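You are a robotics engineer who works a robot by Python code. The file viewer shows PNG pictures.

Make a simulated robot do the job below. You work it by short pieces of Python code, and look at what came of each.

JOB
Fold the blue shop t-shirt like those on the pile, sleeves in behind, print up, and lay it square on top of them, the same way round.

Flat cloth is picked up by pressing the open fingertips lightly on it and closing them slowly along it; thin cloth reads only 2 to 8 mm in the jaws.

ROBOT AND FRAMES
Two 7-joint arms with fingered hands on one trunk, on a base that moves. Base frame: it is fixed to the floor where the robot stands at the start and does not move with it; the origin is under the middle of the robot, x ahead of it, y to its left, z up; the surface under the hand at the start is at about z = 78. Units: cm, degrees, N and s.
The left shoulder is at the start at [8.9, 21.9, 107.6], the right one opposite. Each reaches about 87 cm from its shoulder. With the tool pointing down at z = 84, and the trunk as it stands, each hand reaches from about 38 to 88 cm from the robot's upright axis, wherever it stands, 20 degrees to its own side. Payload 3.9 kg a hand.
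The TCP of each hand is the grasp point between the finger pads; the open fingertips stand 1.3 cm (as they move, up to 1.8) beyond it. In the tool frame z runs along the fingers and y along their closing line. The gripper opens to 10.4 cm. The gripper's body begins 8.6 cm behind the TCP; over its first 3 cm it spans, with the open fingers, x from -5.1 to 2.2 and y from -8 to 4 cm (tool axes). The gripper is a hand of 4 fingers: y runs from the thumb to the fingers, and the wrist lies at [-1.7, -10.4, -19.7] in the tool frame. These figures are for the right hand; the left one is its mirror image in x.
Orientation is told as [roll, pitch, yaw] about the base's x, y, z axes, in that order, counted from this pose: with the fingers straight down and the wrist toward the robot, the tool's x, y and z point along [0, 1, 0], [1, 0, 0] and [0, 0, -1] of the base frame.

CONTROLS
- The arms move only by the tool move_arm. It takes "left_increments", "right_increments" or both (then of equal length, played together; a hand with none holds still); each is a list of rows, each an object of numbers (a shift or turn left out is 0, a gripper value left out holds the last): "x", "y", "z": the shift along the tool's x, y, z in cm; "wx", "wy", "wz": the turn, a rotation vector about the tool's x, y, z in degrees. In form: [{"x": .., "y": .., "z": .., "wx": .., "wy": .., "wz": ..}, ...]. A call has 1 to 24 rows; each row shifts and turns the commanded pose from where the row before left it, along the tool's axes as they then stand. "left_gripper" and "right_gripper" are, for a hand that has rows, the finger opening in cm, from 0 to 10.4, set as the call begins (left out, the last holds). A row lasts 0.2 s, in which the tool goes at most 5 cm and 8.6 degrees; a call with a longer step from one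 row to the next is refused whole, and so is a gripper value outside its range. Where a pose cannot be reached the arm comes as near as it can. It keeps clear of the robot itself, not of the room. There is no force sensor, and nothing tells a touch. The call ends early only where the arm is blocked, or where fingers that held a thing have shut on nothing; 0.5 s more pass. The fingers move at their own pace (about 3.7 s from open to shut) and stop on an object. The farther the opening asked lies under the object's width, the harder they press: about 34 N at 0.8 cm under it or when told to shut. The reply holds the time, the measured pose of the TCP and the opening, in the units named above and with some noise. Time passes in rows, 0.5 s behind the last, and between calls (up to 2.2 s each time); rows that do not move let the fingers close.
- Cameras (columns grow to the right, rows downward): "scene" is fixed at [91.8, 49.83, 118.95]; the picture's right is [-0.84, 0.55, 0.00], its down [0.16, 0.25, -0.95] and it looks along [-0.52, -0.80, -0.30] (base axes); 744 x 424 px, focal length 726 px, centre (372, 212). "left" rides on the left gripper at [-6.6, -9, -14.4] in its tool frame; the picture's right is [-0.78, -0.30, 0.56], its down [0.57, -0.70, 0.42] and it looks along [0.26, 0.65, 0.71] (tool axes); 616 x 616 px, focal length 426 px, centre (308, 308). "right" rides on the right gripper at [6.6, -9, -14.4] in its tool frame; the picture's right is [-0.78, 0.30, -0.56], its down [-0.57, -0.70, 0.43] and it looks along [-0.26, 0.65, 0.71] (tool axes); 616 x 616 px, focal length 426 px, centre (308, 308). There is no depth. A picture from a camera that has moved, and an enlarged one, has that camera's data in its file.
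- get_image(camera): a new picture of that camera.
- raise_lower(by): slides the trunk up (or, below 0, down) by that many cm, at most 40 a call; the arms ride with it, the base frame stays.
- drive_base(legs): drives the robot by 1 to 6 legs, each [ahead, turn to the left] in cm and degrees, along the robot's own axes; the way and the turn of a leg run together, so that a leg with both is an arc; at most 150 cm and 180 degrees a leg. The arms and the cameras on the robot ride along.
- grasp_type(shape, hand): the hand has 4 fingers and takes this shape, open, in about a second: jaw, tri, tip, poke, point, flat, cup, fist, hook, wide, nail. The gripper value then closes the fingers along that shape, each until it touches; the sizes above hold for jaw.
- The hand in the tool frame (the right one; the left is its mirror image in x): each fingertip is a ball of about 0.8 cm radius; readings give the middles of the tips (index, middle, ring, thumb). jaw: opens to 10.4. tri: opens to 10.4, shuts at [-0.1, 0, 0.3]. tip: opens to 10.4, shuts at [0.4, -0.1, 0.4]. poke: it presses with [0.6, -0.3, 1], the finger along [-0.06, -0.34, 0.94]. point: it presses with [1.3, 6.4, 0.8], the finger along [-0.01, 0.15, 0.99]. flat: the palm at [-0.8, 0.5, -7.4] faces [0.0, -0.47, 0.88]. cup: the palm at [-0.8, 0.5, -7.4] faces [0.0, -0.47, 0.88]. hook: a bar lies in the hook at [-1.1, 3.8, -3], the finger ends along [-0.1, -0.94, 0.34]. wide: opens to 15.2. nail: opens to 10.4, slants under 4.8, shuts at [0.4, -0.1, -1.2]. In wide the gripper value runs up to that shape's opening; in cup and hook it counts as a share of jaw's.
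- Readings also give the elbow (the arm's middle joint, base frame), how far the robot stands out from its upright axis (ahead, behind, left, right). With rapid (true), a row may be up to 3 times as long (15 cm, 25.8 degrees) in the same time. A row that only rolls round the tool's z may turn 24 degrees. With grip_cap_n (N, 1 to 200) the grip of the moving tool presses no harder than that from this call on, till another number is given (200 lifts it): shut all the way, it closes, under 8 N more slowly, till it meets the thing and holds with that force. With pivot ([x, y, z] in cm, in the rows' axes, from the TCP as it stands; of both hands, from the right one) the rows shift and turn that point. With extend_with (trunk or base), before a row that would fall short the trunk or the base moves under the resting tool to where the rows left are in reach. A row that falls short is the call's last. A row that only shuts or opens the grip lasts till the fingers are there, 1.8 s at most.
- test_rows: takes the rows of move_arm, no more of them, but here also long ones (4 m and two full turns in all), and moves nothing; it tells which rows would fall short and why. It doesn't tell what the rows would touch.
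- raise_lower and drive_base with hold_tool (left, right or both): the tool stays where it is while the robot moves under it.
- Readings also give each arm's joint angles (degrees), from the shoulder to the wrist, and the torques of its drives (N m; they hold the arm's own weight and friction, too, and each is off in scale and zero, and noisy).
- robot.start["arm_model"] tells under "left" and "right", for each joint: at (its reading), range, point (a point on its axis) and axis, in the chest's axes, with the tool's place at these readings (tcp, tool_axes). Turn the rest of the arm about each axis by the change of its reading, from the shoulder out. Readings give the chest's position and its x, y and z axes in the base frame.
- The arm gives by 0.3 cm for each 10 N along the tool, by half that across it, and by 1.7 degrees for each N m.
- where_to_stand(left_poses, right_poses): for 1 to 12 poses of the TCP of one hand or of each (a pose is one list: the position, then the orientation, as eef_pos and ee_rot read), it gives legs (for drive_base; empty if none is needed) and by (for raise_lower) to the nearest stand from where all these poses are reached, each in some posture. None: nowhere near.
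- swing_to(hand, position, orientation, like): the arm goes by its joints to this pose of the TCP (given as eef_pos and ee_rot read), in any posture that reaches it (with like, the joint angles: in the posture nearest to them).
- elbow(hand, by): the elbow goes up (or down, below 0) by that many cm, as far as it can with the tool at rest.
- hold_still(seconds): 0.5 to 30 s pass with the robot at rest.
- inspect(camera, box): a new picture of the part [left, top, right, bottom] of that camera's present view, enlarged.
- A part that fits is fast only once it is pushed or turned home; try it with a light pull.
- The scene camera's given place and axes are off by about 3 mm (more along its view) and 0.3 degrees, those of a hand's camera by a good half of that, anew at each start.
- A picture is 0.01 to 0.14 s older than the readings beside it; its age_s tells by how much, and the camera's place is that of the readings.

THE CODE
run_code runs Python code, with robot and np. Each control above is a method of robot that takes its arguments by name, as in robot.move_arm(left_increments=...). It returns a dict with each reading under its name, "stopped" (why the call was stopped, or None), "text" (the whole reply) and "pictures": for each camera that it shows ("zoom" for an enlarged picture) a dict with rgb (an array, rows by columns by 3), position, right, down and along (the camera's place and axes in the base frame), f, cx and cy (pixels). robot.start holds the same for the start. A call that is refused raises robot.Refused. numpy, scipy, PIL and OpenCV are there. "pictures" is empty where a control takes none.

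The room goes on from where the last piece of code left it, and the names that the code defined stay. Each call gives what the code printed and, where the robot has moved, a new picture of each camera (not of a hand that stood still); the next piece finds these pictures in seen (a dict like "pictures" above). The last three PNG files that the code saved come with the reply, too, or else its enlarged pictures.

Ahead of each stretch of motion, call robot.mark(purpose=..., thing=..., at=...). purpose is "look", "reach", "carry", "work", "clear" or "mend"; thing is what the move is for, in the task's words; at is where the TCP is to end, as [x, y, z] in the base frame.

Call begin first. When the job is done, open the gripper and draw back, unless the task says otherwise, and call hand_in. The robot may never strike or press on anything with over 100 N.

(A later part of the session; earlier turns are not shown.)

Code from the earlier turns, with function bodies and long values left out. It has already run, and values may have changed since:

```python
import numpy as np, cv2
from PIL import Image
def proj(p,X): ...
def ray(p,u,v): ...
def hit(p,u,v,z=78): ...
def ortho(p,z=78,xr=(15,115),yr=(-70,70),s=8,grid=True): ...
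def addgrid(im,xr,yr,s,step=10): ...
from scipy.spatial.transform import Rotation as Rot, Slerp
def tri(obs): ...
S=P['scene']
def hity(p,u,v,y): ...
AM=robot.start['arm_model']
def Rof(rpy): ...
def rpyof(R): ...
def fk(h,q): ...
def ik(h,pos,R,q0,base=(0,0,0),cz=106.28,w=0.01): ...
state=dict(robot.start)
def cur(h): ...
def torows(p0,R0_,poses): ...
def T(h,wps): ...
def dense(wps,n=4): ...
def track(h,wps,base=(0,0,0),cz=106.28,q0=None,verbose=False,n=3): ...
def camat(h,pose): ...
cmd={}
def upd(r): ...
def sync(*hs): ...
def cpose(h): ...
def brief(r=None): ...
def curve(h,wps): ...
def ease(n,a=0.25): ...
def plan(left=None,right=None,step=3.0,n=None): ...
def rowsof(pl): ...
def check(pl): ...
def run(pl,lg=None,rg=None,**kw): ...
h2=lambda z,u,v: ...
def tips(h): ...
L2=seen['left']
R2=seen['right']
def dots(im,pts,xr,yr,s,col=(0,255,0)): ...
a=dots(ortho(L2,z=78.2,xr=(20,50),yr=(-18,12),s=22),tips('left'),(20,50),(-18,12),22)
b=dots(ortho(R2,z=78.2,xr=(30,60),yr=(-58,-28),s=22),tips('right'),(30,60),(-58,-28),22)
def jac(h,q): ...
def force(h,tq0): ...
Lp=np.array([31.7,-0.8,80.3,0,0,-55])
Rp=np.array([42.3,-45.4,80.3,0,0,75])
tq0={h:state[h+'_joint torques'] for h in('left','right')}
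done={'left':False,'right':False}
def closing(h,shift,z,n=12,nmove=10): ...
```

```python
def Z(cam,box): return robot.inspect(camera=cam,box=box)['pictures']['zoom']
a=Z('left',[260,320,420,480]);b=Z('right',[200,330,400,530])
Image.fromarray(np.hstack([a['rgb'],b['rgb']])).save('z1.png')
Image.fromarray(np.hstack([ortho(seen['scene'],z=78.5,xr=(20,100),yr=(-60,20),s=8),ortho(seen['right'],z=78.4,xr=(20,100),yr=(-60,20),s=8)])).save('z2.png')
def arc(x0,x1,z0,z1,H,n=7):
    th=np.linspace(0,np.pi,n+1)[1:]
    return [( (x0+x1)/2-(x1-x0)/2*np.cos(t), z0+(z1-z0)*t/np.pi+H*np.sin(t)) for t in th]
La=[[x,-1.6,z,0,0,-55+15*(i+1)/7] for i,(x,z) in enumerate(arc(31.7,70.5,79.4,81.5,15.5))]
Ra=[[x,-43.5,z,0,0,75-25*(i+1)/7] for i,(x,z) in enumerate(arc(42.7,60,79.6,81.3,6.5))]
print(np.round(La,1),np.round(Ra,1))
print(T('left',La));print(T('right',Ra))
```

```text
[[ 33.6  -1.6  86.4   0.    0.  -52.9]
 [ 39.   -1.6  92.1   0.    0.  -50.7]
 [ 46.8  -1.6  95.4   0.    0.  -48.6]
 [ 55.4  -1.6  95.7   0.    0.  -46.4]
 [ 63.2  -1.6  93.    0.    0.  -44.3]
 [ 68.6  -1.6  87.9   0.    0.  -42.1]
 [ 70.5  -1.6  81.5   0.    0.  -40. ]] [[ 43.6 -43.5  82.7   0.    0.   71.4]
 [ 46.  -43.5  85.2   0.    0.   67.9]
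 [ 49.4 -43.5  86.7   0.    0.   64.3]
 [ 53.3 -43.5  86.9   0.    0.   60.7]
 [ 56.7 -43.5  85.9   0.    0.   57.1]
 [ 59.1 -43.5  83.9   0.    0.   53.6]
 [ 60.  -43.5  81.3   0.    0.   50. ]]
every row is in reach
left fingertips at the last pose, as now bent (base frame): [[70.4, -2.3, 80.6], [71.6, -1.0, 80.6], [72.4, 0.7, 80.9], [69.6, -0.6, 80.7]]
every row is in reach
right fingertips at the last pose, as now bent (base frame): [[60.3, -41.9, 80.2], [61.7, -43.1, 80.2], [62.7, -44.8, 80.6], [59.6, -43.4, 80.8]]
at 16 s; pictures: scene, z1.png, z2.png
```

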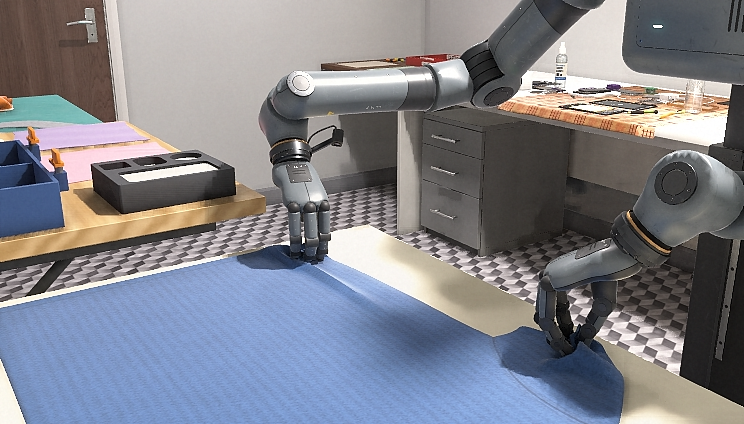

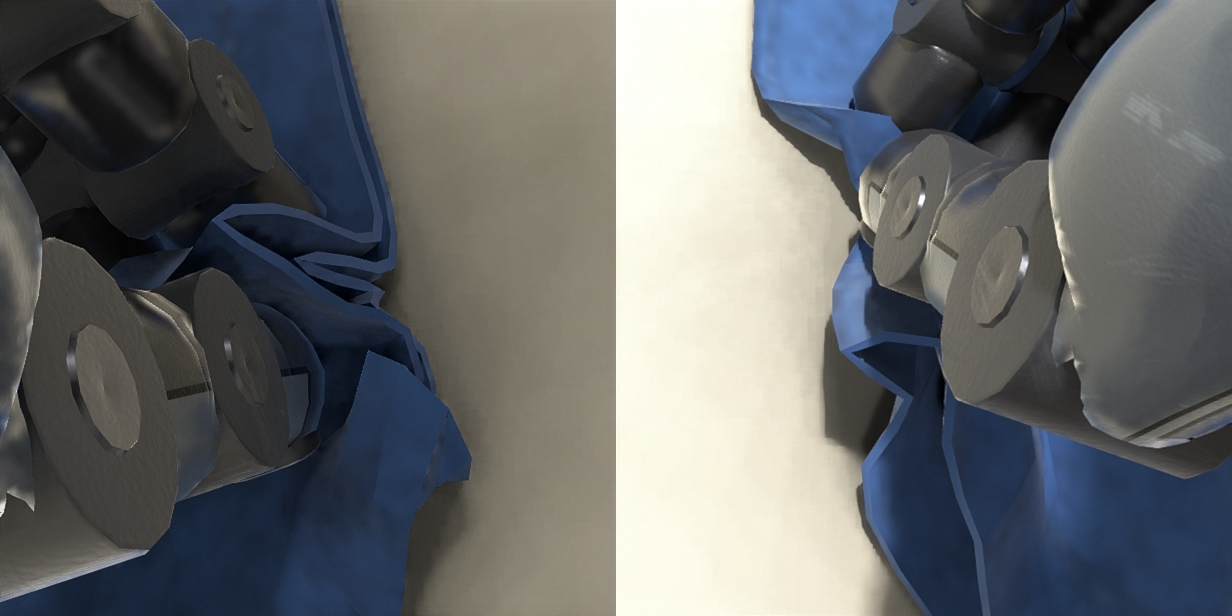

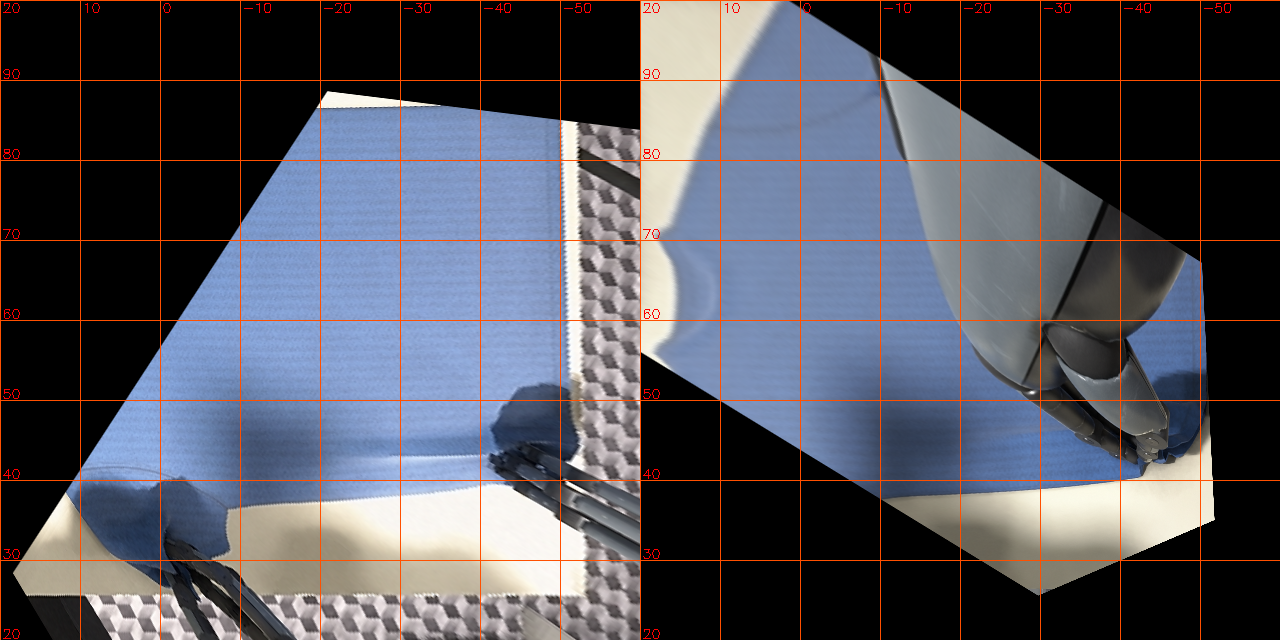

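```python
robot.mark(purpose='work',thing='fold the near side and sleeve of the blue t-shirt in',at=[65,-1.3,82])
La=[[x,-1.3,z,0,0,-55+15*(i+1)/8] for i,(x,z) in enumerate(arc(31.7,65,79.4,82,13.5,8))]
Ra=[[x,-43.7,z,0,0,75-15*(i+1)/8] for i,(x,z) in enumerate(arc(42.7,57,79.6,81.8,6,8))]
pl=plan(left=La[:4],right=Ra[:4],n=12);r=run(pl);brief()
```

```text
t 18.9 stopped None base [-0.32, 0.14, -0.2] chest [0.0, 0.02, 124.24]
left [48.25, -1.29, 94.43] [0.0, -0.3, -47.4] w 0.0 q [44.1, 47.9, -62.8, 124.5, 39.3, -61.9, 36.2] tq [11.28, 3.64, 8.96, 3.66, -1.21, 0.65, 0.06] el [27.59, 39.29, 111.4]
right [49.84, -43.6, 86.88] [-0.3, -0.2, 67.3] w 0.59 q [7.4, 48.2, 7.0, 87.2, 82.2, -87.4, -69.6] tq [8.76, 12.08, 6.61, 5.77, -0.07, 0.28, -0.04] el [13.4, -43.91, 105.8]
at 19 s; pictures: scene, right, left
```

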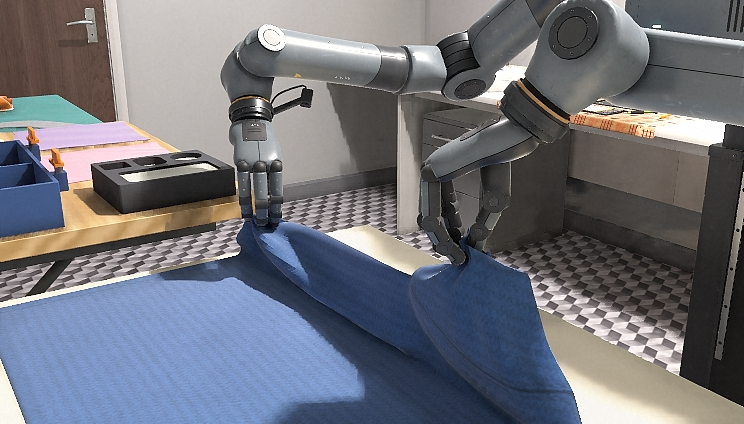

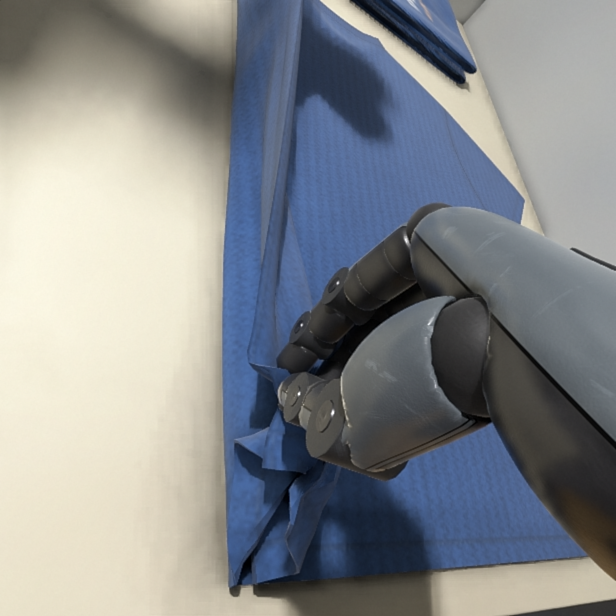

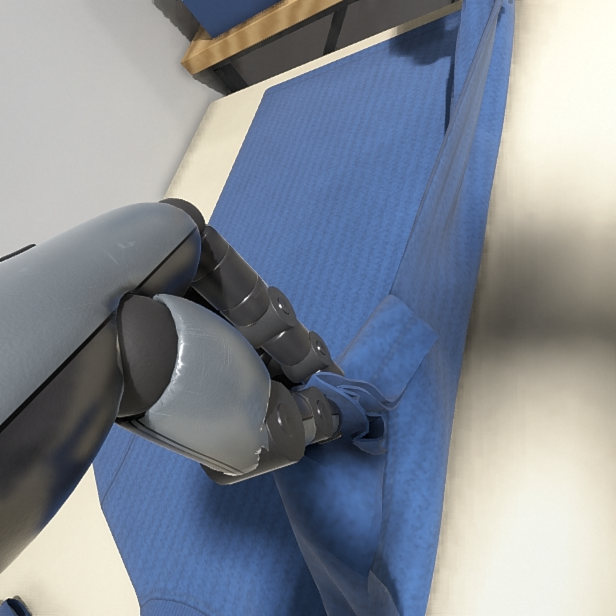

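```python
def show(pics,z=78.4,xr=(30,110),yr=(-60,30),s=8,name='z1.png',zs=None):
    Image.fromarray(np.hstack([ortho(p,z=(z if zs is None else zs[i]),xr=xr,yr=yr,s=s) for i,p in enumerate(pics)])).save(name)
L3=seen['left'];R3=seen['right']
show([L3,R3],z=78.3)
print('far hem',hit(L3,264,89,78.3).round(1),'table corner',hit(L3,212,101,77.9).round(1),'far underarm',hit(L3,104,503,78.3).round(1))
print('collar far',hit(R3,381,39,78.3).round(1),'far sleeve tip',hit(R3,524,202,78.3).round(1))
```

```text
far hem [ 89.4 -50.7  78.3] table corner [105.5 -54.   77.9] far underarm [84.  13.2 78.3]
collar far [71.8 19.4 78.3] far sleeve tip [101.5   0.7  78.3]
at 19 s; pictures: z1.png
```

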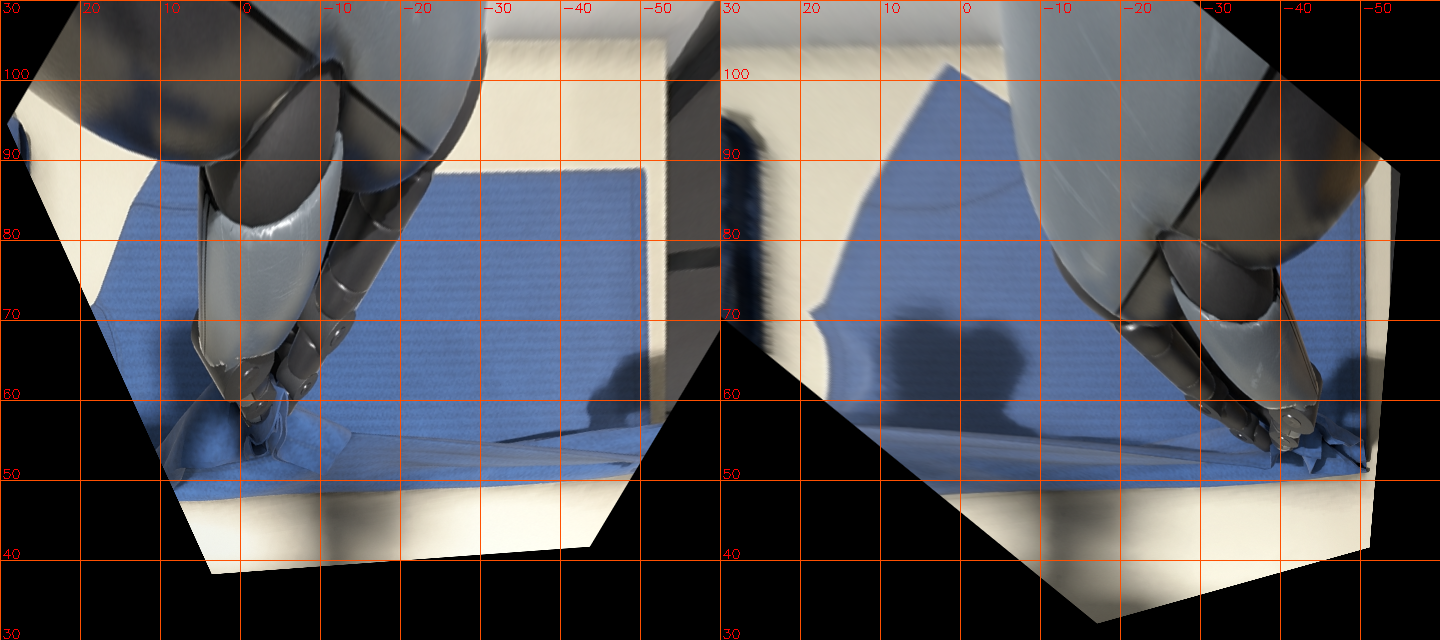

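```python
La=[[x,-1.5,z,0,0,-47.5+7.5*(i-3)/4] for i,(x,z) in enumerate(arc(31.7,66.3,79.4,82,13.5,8))][4:]
Ra=[[x,-43.7,z,0,0,67.5-7.5*(i-3)/4] for i,(x,z) in enumerate(arc(42.7,57.8,79.6,81.6,6,8))][4:]
pl=plan(left=La,right=Ra,n=12);check(pl);r=run(pl);brief()
show([seen['left'],seen['right']],z=78.8)
show([seen['scene']],z=79.3,name='z2.png')
```

```text
left 12 rows, max step 2.57 0.87
right 12 rows, max step 1.12 0.88
every row is in reach
left fingertips at the last pose, as now bent (base frame): [[66.0, -2.3, 81.7], [67.3, -1.0, 81.7], [68.1, 0.6, 82.1], [65.4, -0.7, 81.9]]
right fingertips at the last pose, as now bent (base frame): [[57.8, -42.0, 81.2], [59.4, -42.9, 81.2], [60.6, -44.7, 81.7], [57.5, -43.7, 81.8]]
t 22.4 stopped None base [-0.32, 0.14, -0.2] chest [0.03, -0.02, 124.26]
left [66.17, -1.61, 82.13] [-0.2, -0.1, -40.1] w 0.0 q [52.7, 24.5, -66.4, 69.8, 48.1, -41.8, 19.3] tq [15.65, 4.42, 8.3, 3.76, -1.01, 0.75, 0.15] el [32.4, 27.9, 109.4]
right [57.8, -43.61, 81.62] [-0.2, -0.1, 60.0] w 0.59 q [24.7, 42.4, -2.1, 61.7, 75.8, -78.9, -73.3] tq [12.01, 12.75, 5.22, 6.11, -0.11, 0.23, -0.06] el [21.51, -40.61, 106.49]
at 23 s; pictures: scene, right, left, z1.png, z2.png
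```

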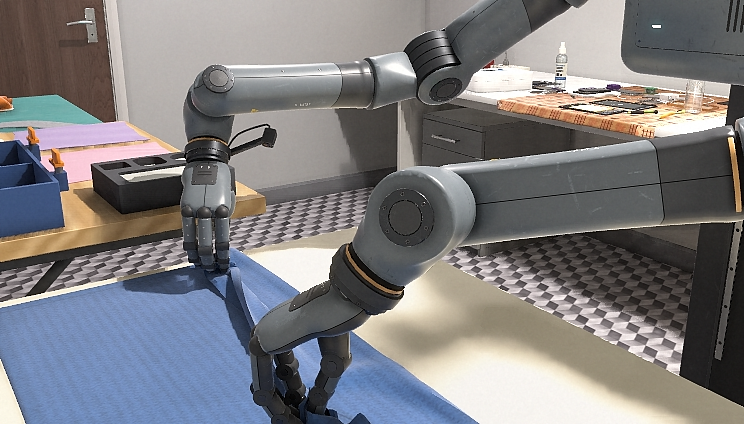

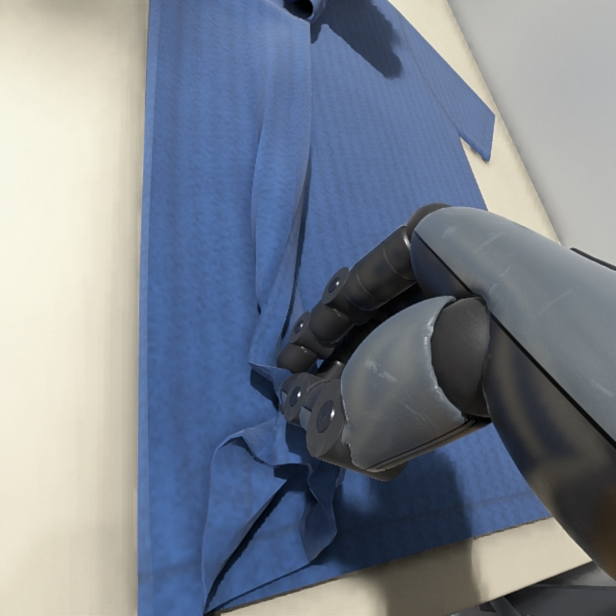

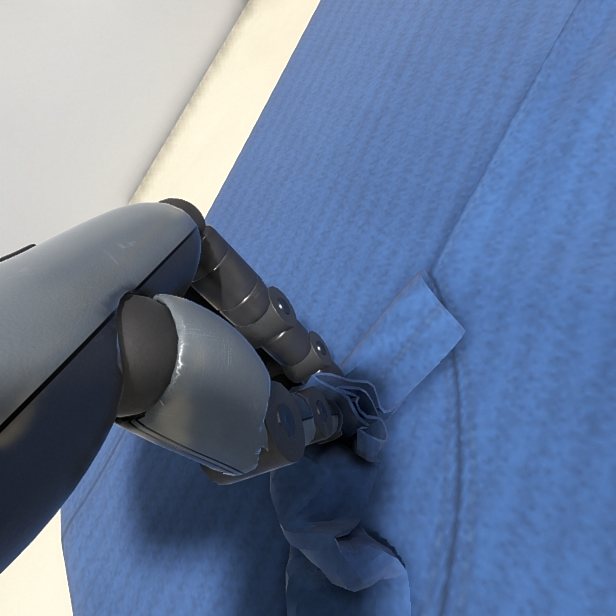

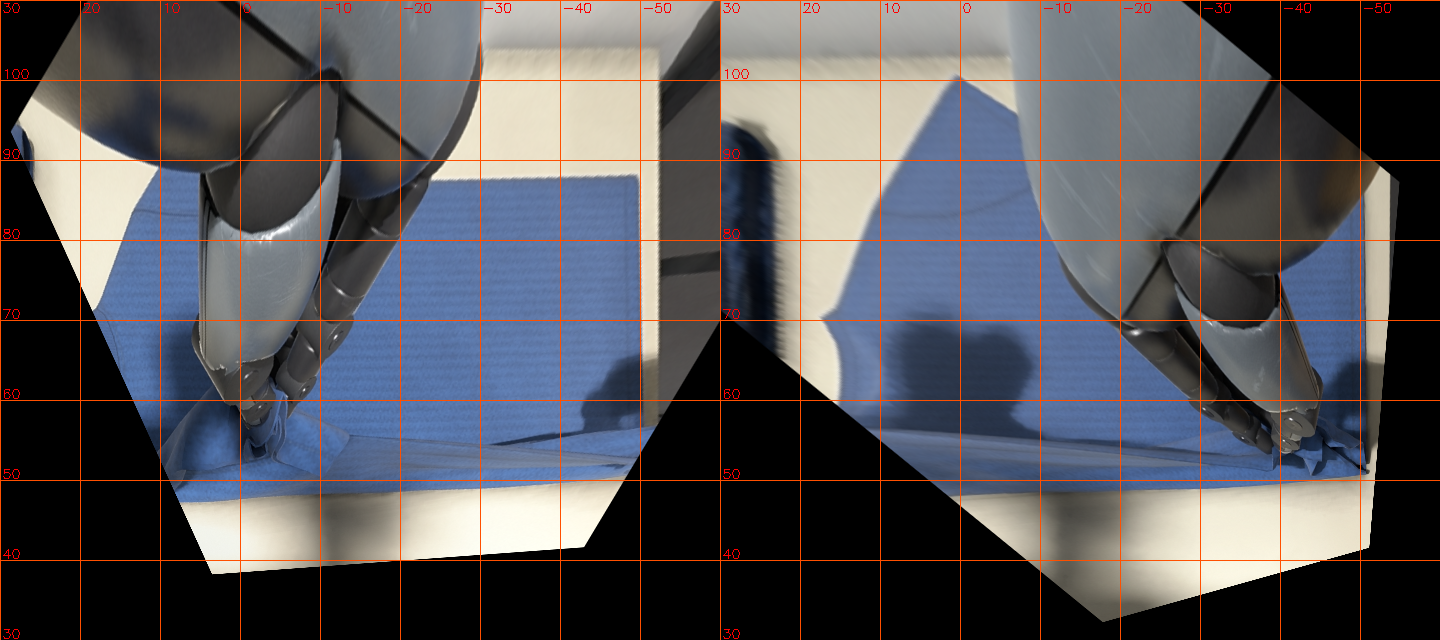

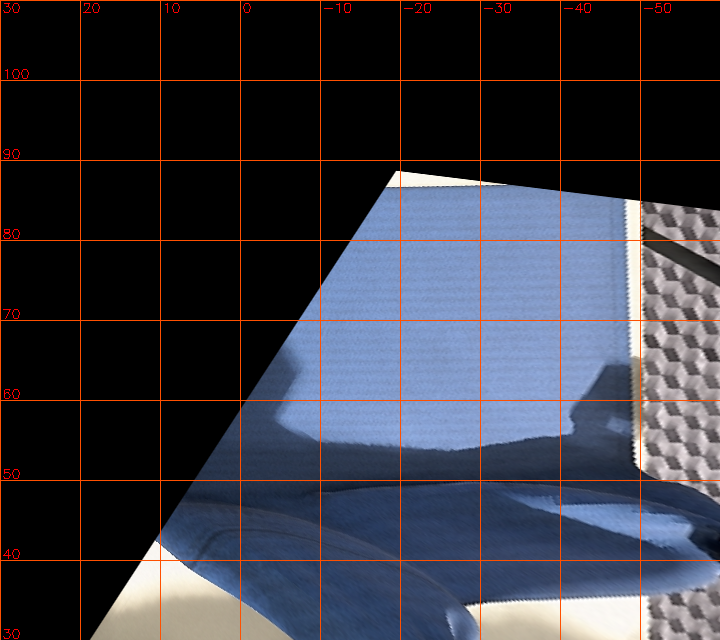

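```python
def snap(*cams): return [robot.get_image(camera=c)['pictures'][c] for c in cams]
L4=seen['left'];R4=seen['right'];S4=seen['scene']
show([L4,R4],z=78.6)
show([S4],z=79.2,name='z2.png')
```

```text
at 23 s; pictures: z1.png, z2.png
```

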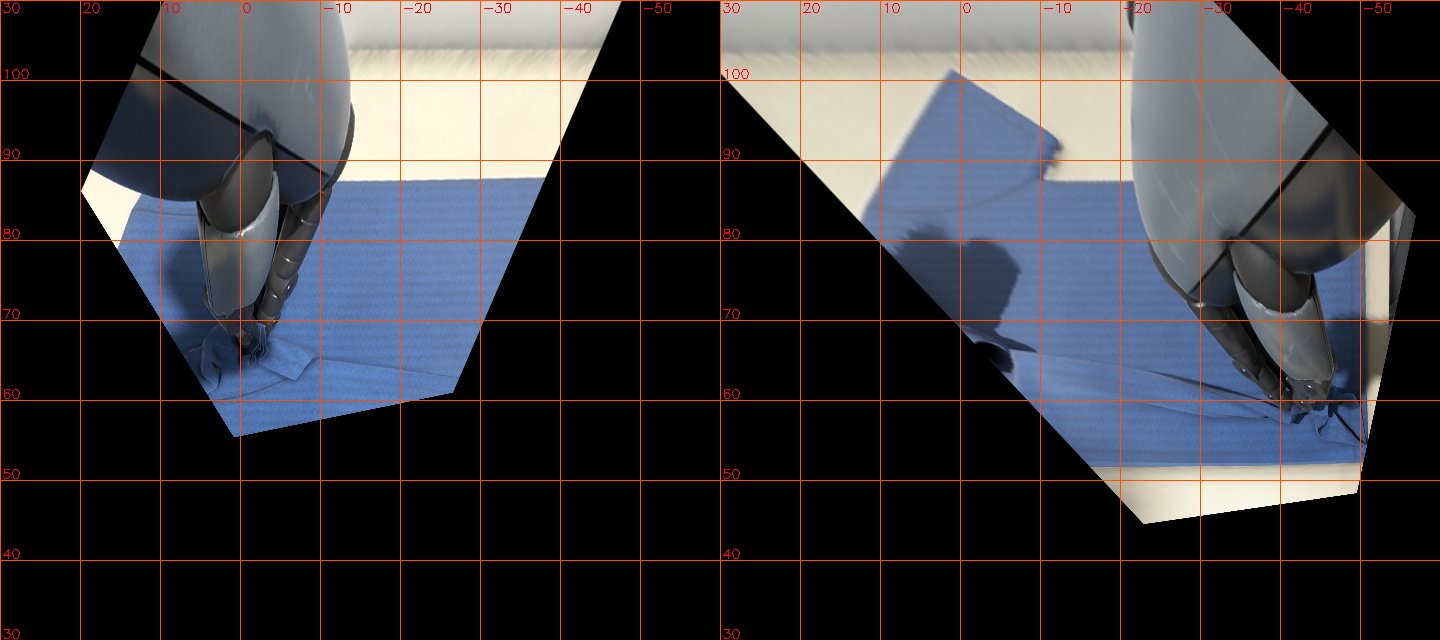

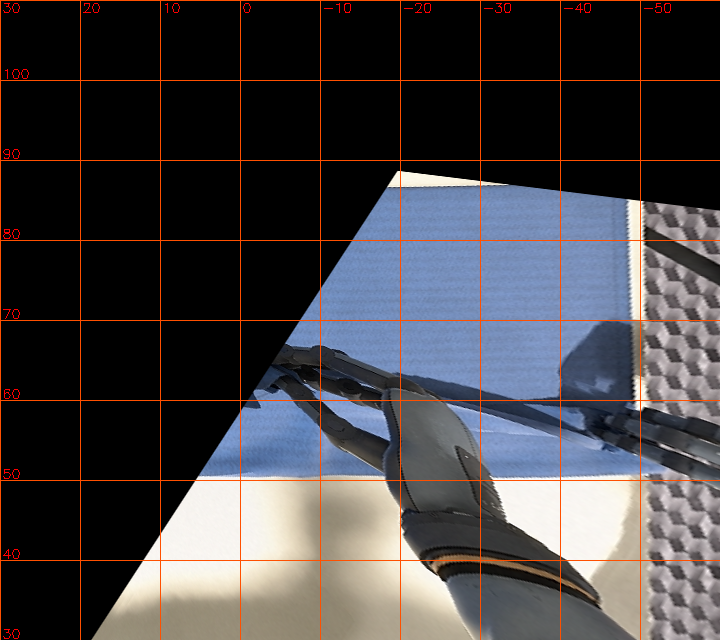

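```python
robot.mark(purpose='mend',thing='set the near crease of the blue t-shirt farther out',at=[63,-4.6,81.5])
pl=plan(left=[[61,-3,87.5,0,0,-43],[53,-4.4,91,0,0,-47],[44.5,-4.6,90,0,0,-50]],
        right=[[55,-43.7,83.8,0,0,62],[51,-43.7,84.6,0,0,65],[46.5,-43.7,83.5,0,0,68]],n=11)
check(pl);r=run(pl);brief()
a,b=snap('left','right');show([a,b],z=78.4)
```

```text
left 11 rows, max step 2.94 1.33
right 11 rows, max step 1.41 1.05
every row is in reach
left fingertips at the last pose, as now bent (base frame): [[44.1, -5.3, 89.7], [45.6, -4.3, 89.7], [46.7, -2.8, 90.1], [43.8, -3.7, 89.9]]
right fingertips at the last pose, as now bent (base frame): [[46.3, -42.0, 83.1], [48.0, -42.7, 83.1], [49.5, -44.3, 83.6], [46.2, -43.7, 83.7]]
t 25.2 stopped None base [-0.32, 0.14, -0.2] chest [0.02, -0.03, 124.32]
left [44.4, -4.59, 90.19] [0.1, 0.1, -49.9] w 0.0 q [40.4, 42.0, -69.0, 123.2, 29.6, -61.6, 38.5] tq [11.0, 2.24, 8.58, 4.92, -1.04, 0.58, 0.08] el [26.9, 37.3, 108.42]
right [46.45, -43.63, 83.53] [0.2, 0.0, 67.9] w 0.59 q [1.0, 46.9, 7.7, 89.8, 81.9, -85.4, -72.4] tq [8.54, 11.81, 6.2, 5.32, -0.01, 0.1, -0.02] el [10.4, -43.7, 104.92]
at 26 s; pictures: scene, right, left, z1.png
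```

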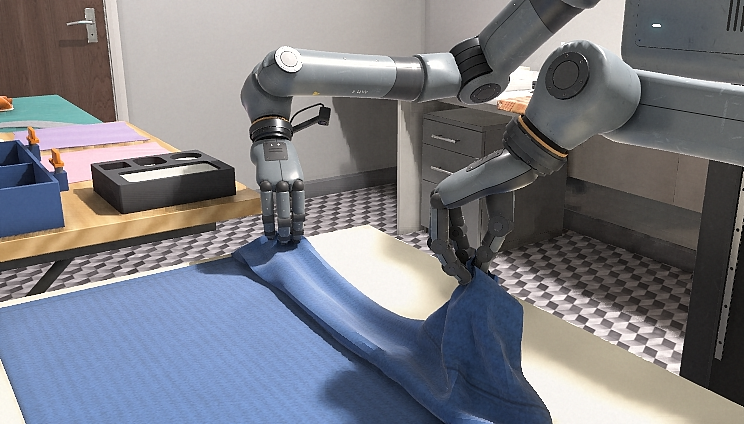

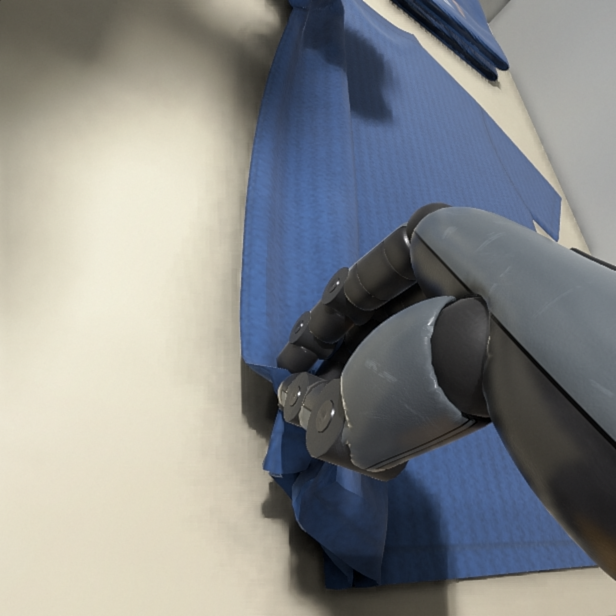

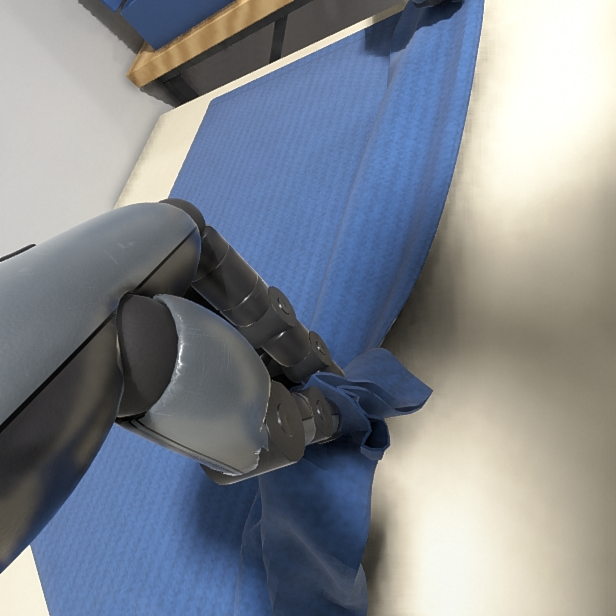

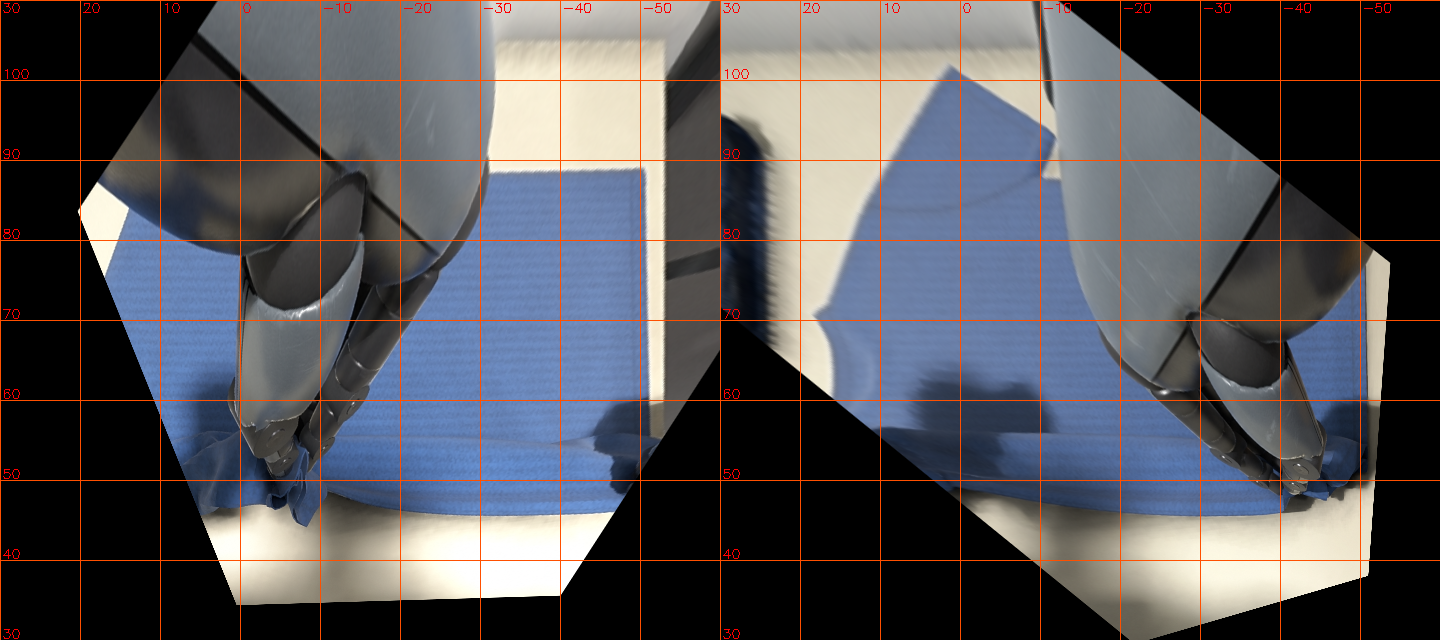

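```python
robot.mark(purpose='mend',thing='set the near crease of the blue t-shirt farther out',at=[32.5,-4.6,84.5])
pl=plan(left=[[38,-4.6,88.5,0,0,-53],[32.5,-4.6,84.5,0,0,-55]],
        right=[[42.5,-43.7,83.5,0,0,70],[39.8,-43.7,82,0,0,72]],n=8)
check(pl);r=run(pl);brief()
a,b,c=snap('left','right','scene');show([a,b],z=78.4,xr=(20,100));show([c],z=79,xr=(20,100),name='z2.png')
```

```text
left 8 rows, max step 2.09 0.92
right 8 rows, max step 1.09 0.69
every row is in reach
left fingertips at the last pose, as now bent (base frame): [[32.1, -5.3, 84.2], [33.6, -4.4, 84.2], [34.8, -3.0, 84.6], [31.9, -3.6, 84.4]]
right fingertips at the last pose, as now bent (base frame): [[39.5, -42.0, 81.6], [41.3, -42.6, 81.6], [42.8, -44.0, 82.1], [39.6, -43.7, 82.2]]
t 27.7 stopped None base [-0.32, 0.14, -0.2] chest [0.02, 0.0, 124.37]
left [32.39, -4.62, 84.67] [-0.3, 0.1, -55.2] w 0.0 q [27.5, 43.6, -80.6, 131.1, 9.2, -59.9, 41.9] tq [7.12, 0.62, 5.84, 6.55, -1.11, 0.57, 0.12] el [20.9, 39.08, 104.8]
right [39.8, -43.57, 82.04] [0.0, 0.0, 71.9] w 0.59 q [-11.3, 46.4, 12.3, 98.8, 83.8, -85.7, -77.2] tq [5.02, 11.68, 6.74, 5.72, 0.09, -0.04, -0.05] el [4.6, -43.69, 104.92]
at 28 s; pictures: scene, right, left, z1.png, z2.png
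```

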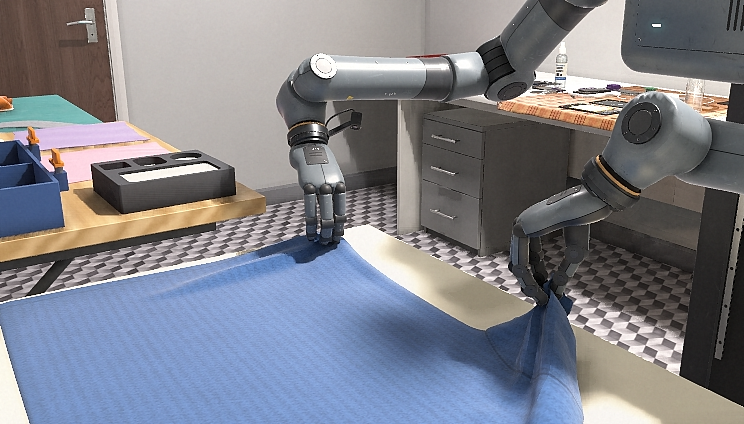

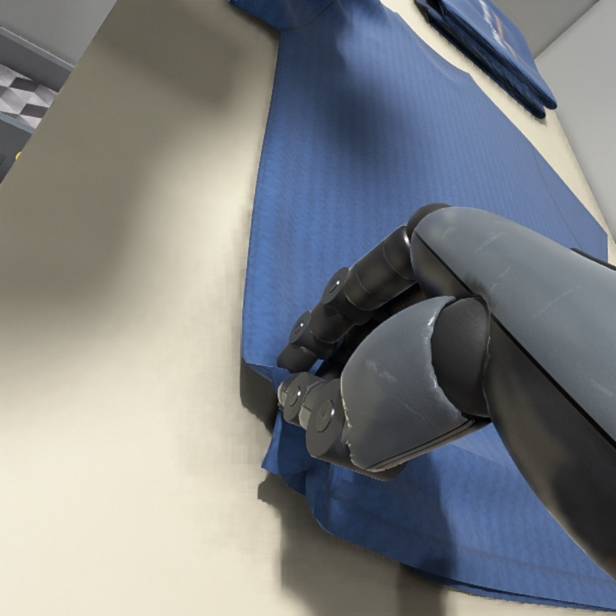

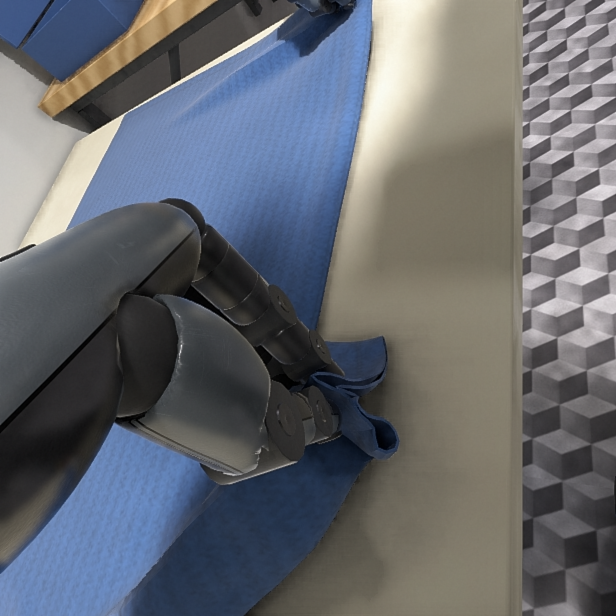

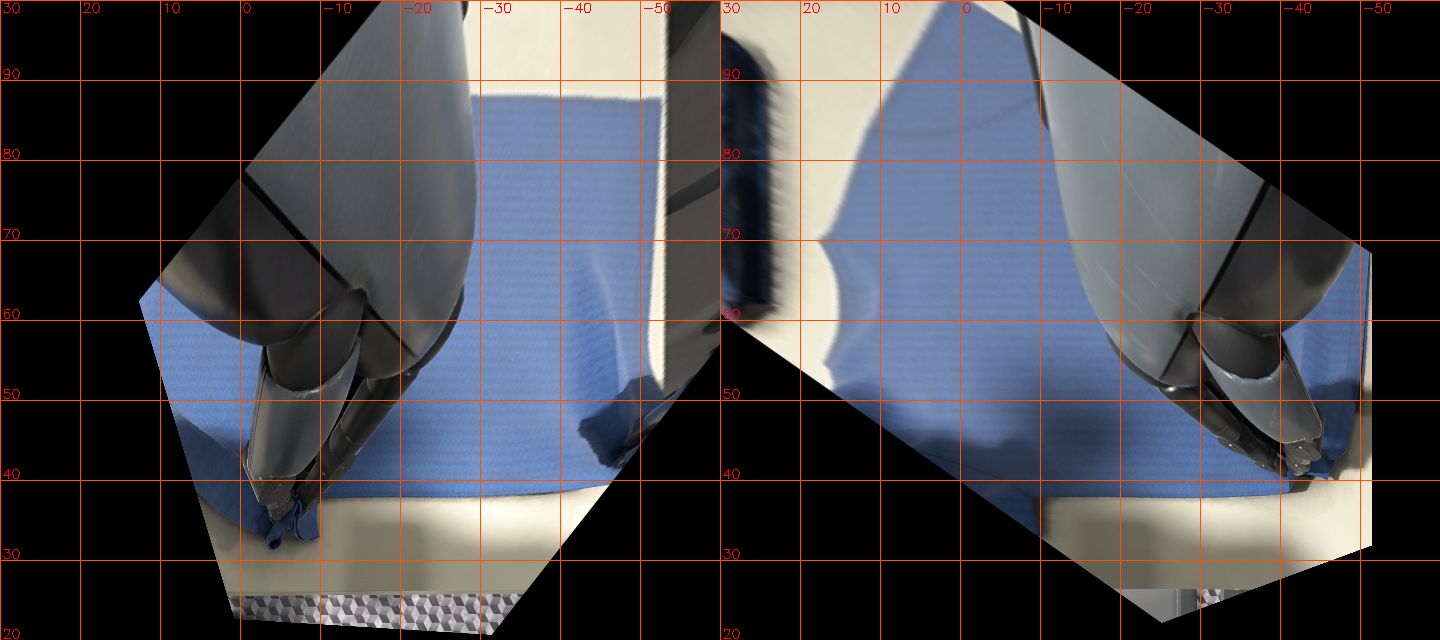

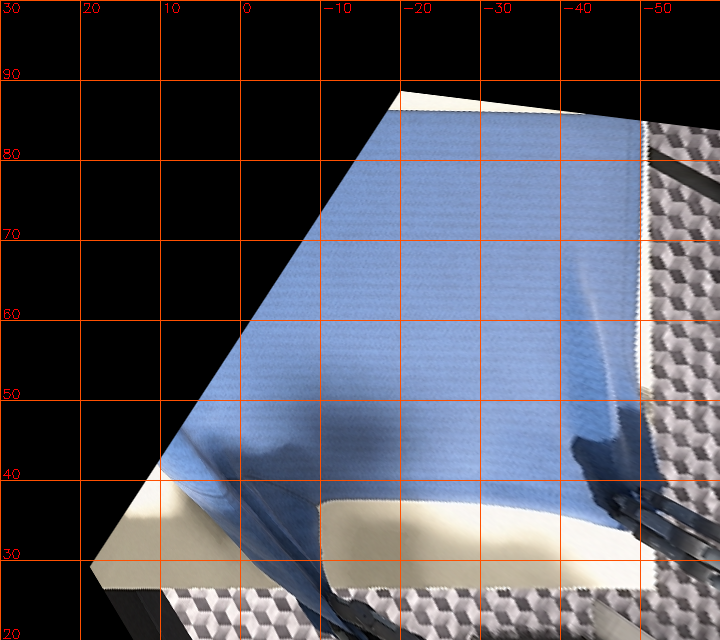

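```python
robot.mark(purpose='work',thing='fold the near side and sleeve of the blue t-shirt in',at=[63.3,-4.6,82])
pl=plan(left=[[38,-4.6,89,0,0,-53],[48,-4.6,91,0,0,-50],[58,-4.6,88,0,0,-46],[63.3,-4.6,82.2,0,0,-44]],
        right=[[43,-44,84.3,0,0,70],[48.5,-44.2,85.3,0,0,67],[53.7,-44.2,84.2,0,0,64],[56.5,-44.2,81.6,0,0,62]],n=18)
check(pl);r=run(pl);brief()
a,b,c=snap('left','right','scene');show([a,b],z=78.6,xr=(30,100));show([c],z=79.2,xr=(30,100),name='z2.png')
```

```text
left 18 rows, max step 2.55 1.01
right 18 rows, max step 1.33 0.73
every row is in reach
left fingertips at the last pose, as now bent (base frame): [[63.0, -5.4, 82.0], [64.4, -4.2, 81.9], [65.3, -2.6, 82.3], [62.5, -3.8, 82.1]]
right fingertips at the last pose, as now bent (base frame): [[56.5, -42.5, 81.2], [58.1, -43.4, 81.2], [59.4, -45.0, 81.7], [56.2, -44.1, 81.8]]
t 32.0 stopped None base [-0.32, 0.14, -0.2] chest [0.06, 0.01, 124.28]
left [63.24, -4.62, 82.37] [0.0, 0.0, -44.0] w 0.0 q [52.2, 24.4, -68.5, 75.0, 45.7, -43.0, 21.4] tq [15.13, 3.31, 8.62, 4.13, -1.01, 0.76, 0.15] el [32.21, 27.91, 109.13]
right [56.56, -44.12, 81.67] [-0.1, -0.1, 62.0] w 0.56 q [22.9, 43.4, -1.4, 63.3, 77.2, -80.4, -75.1] tq [11.38, 12.08, 5.29, 6.19, -0.04, 0.16, 0.02] el [20.71, -41.11, 106.39]
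at 32 s; pictures: scene, right, left, z1.png, z2.png
```

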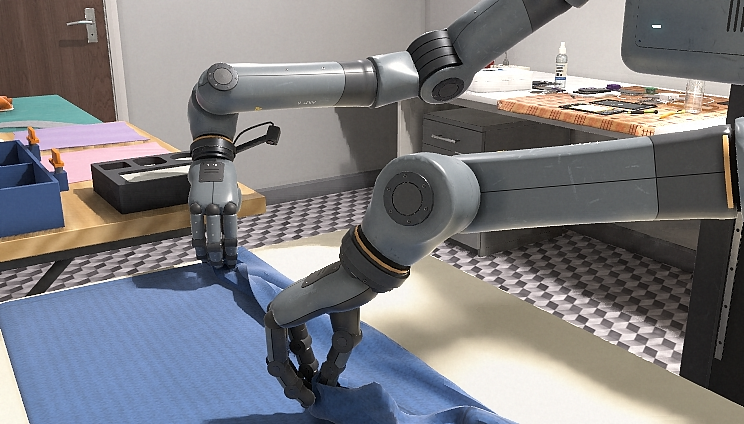

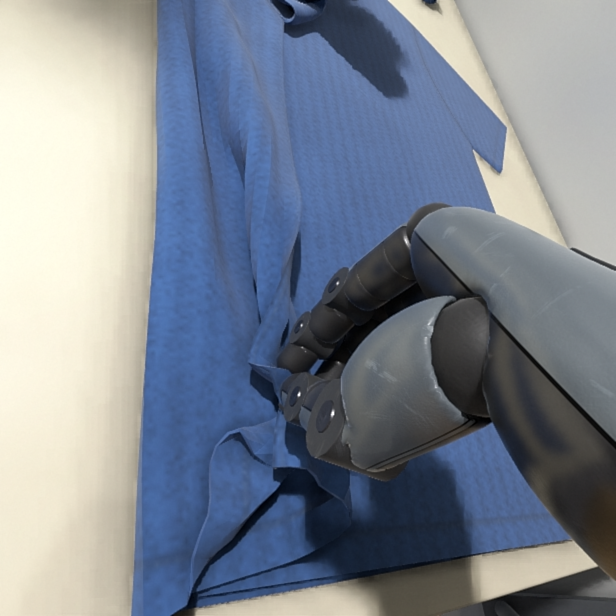

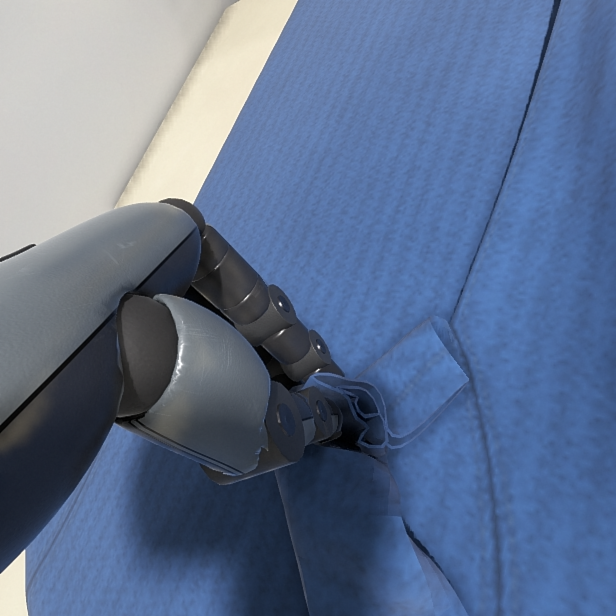

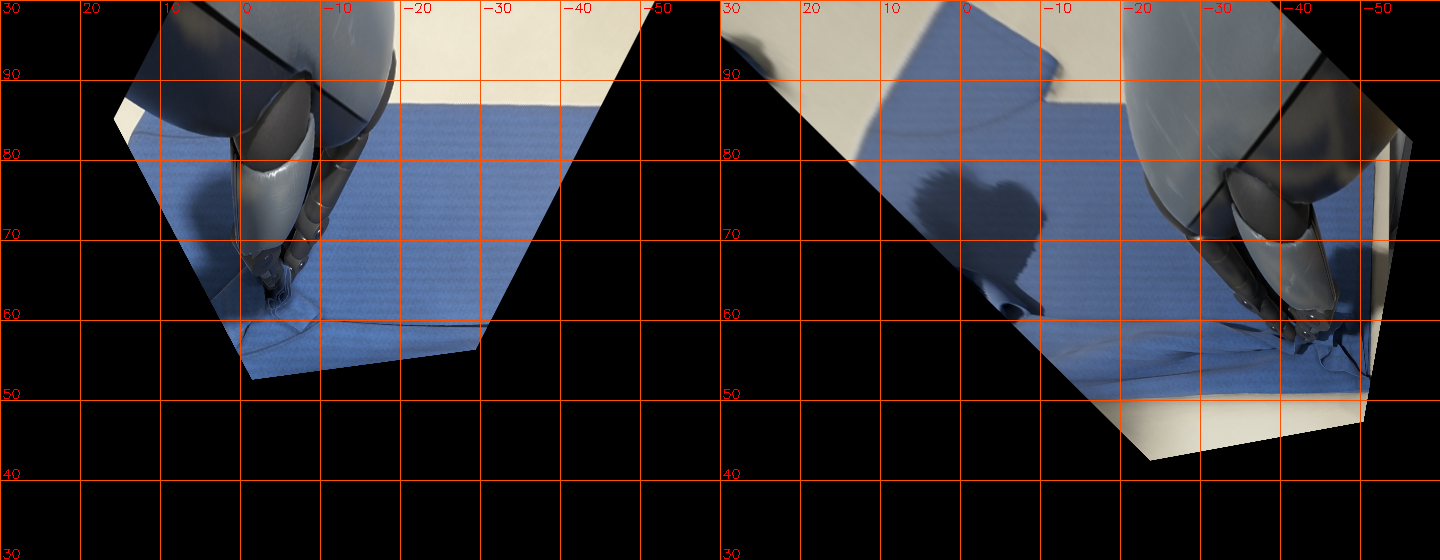

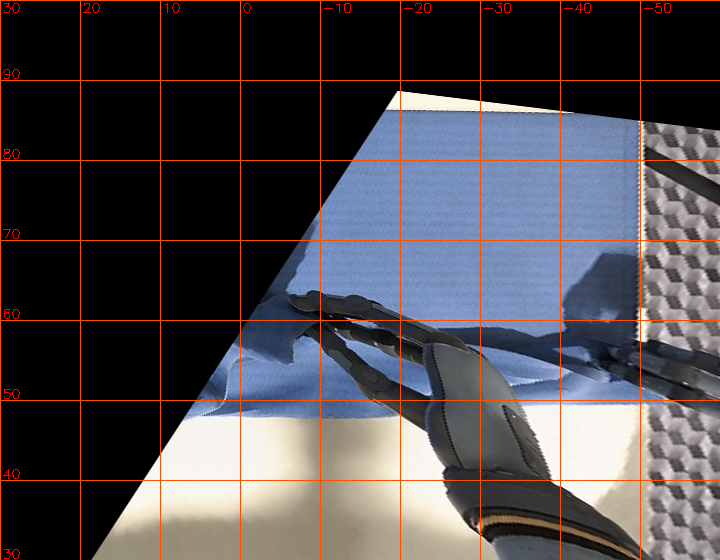

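```python
robot.mark(purpose='clear',thing='near side of the blue t-shirt',at=[64,-2,100])
l=cpose('left');rr=cpose('right')
dl=np.array([0.3,0,-0.8,0,0,0]);dr=np.array([0,0,-0.5,0,0,0])
pl={'left':[l+dl*min(1,(i+1)/2) for i in range(6)],'right':[rr+dr*min(1,(i+1)/2) for i in range(6)]}
r=run(pl,lg=3.5,rg=3.5)
pl=plan(left=[[64.2,-4.4,87,0,0,-44],[64,-2,100,0,0,-35]],right=[[57,-44.2,86,0,0,62],[58,-44,100,0,0,65]],n=9)
r=run(pl);brief()
a,b,c=snap('left','right','scene');show([a,b],z=78.8,xr=(30,110))
```

```text
t 35.9 stopped None base [-0.32, 0.14, -0.2] chest [0.02, 0.01, 124.32]
left [63.91, -1.95, 100.17] [0.1, -0.2, -34.9] w 3.5 q [60.4, 36.1, -58.3, 95.2, 50.0, -63.8, 33.6] tq [16.47, 4.5, 10.46, 2.68, -1.01, 0.62, 0.1] el [34.1, 32.38, 115.41]
right [58.0, -43.91, 100.08] [-0.2, -0.1, 64.8] w 3.47 q [29.7, 52.5, 4.0, 76.5, 82.8, -96.7, -60.5] tq [12.16, 12.44, 6.02, 5.06, 0.04, 0.27, -0.05] el [22.19, -44.0, 111.49]
at 36 s; pictures: scene, right, left, z1.png
```

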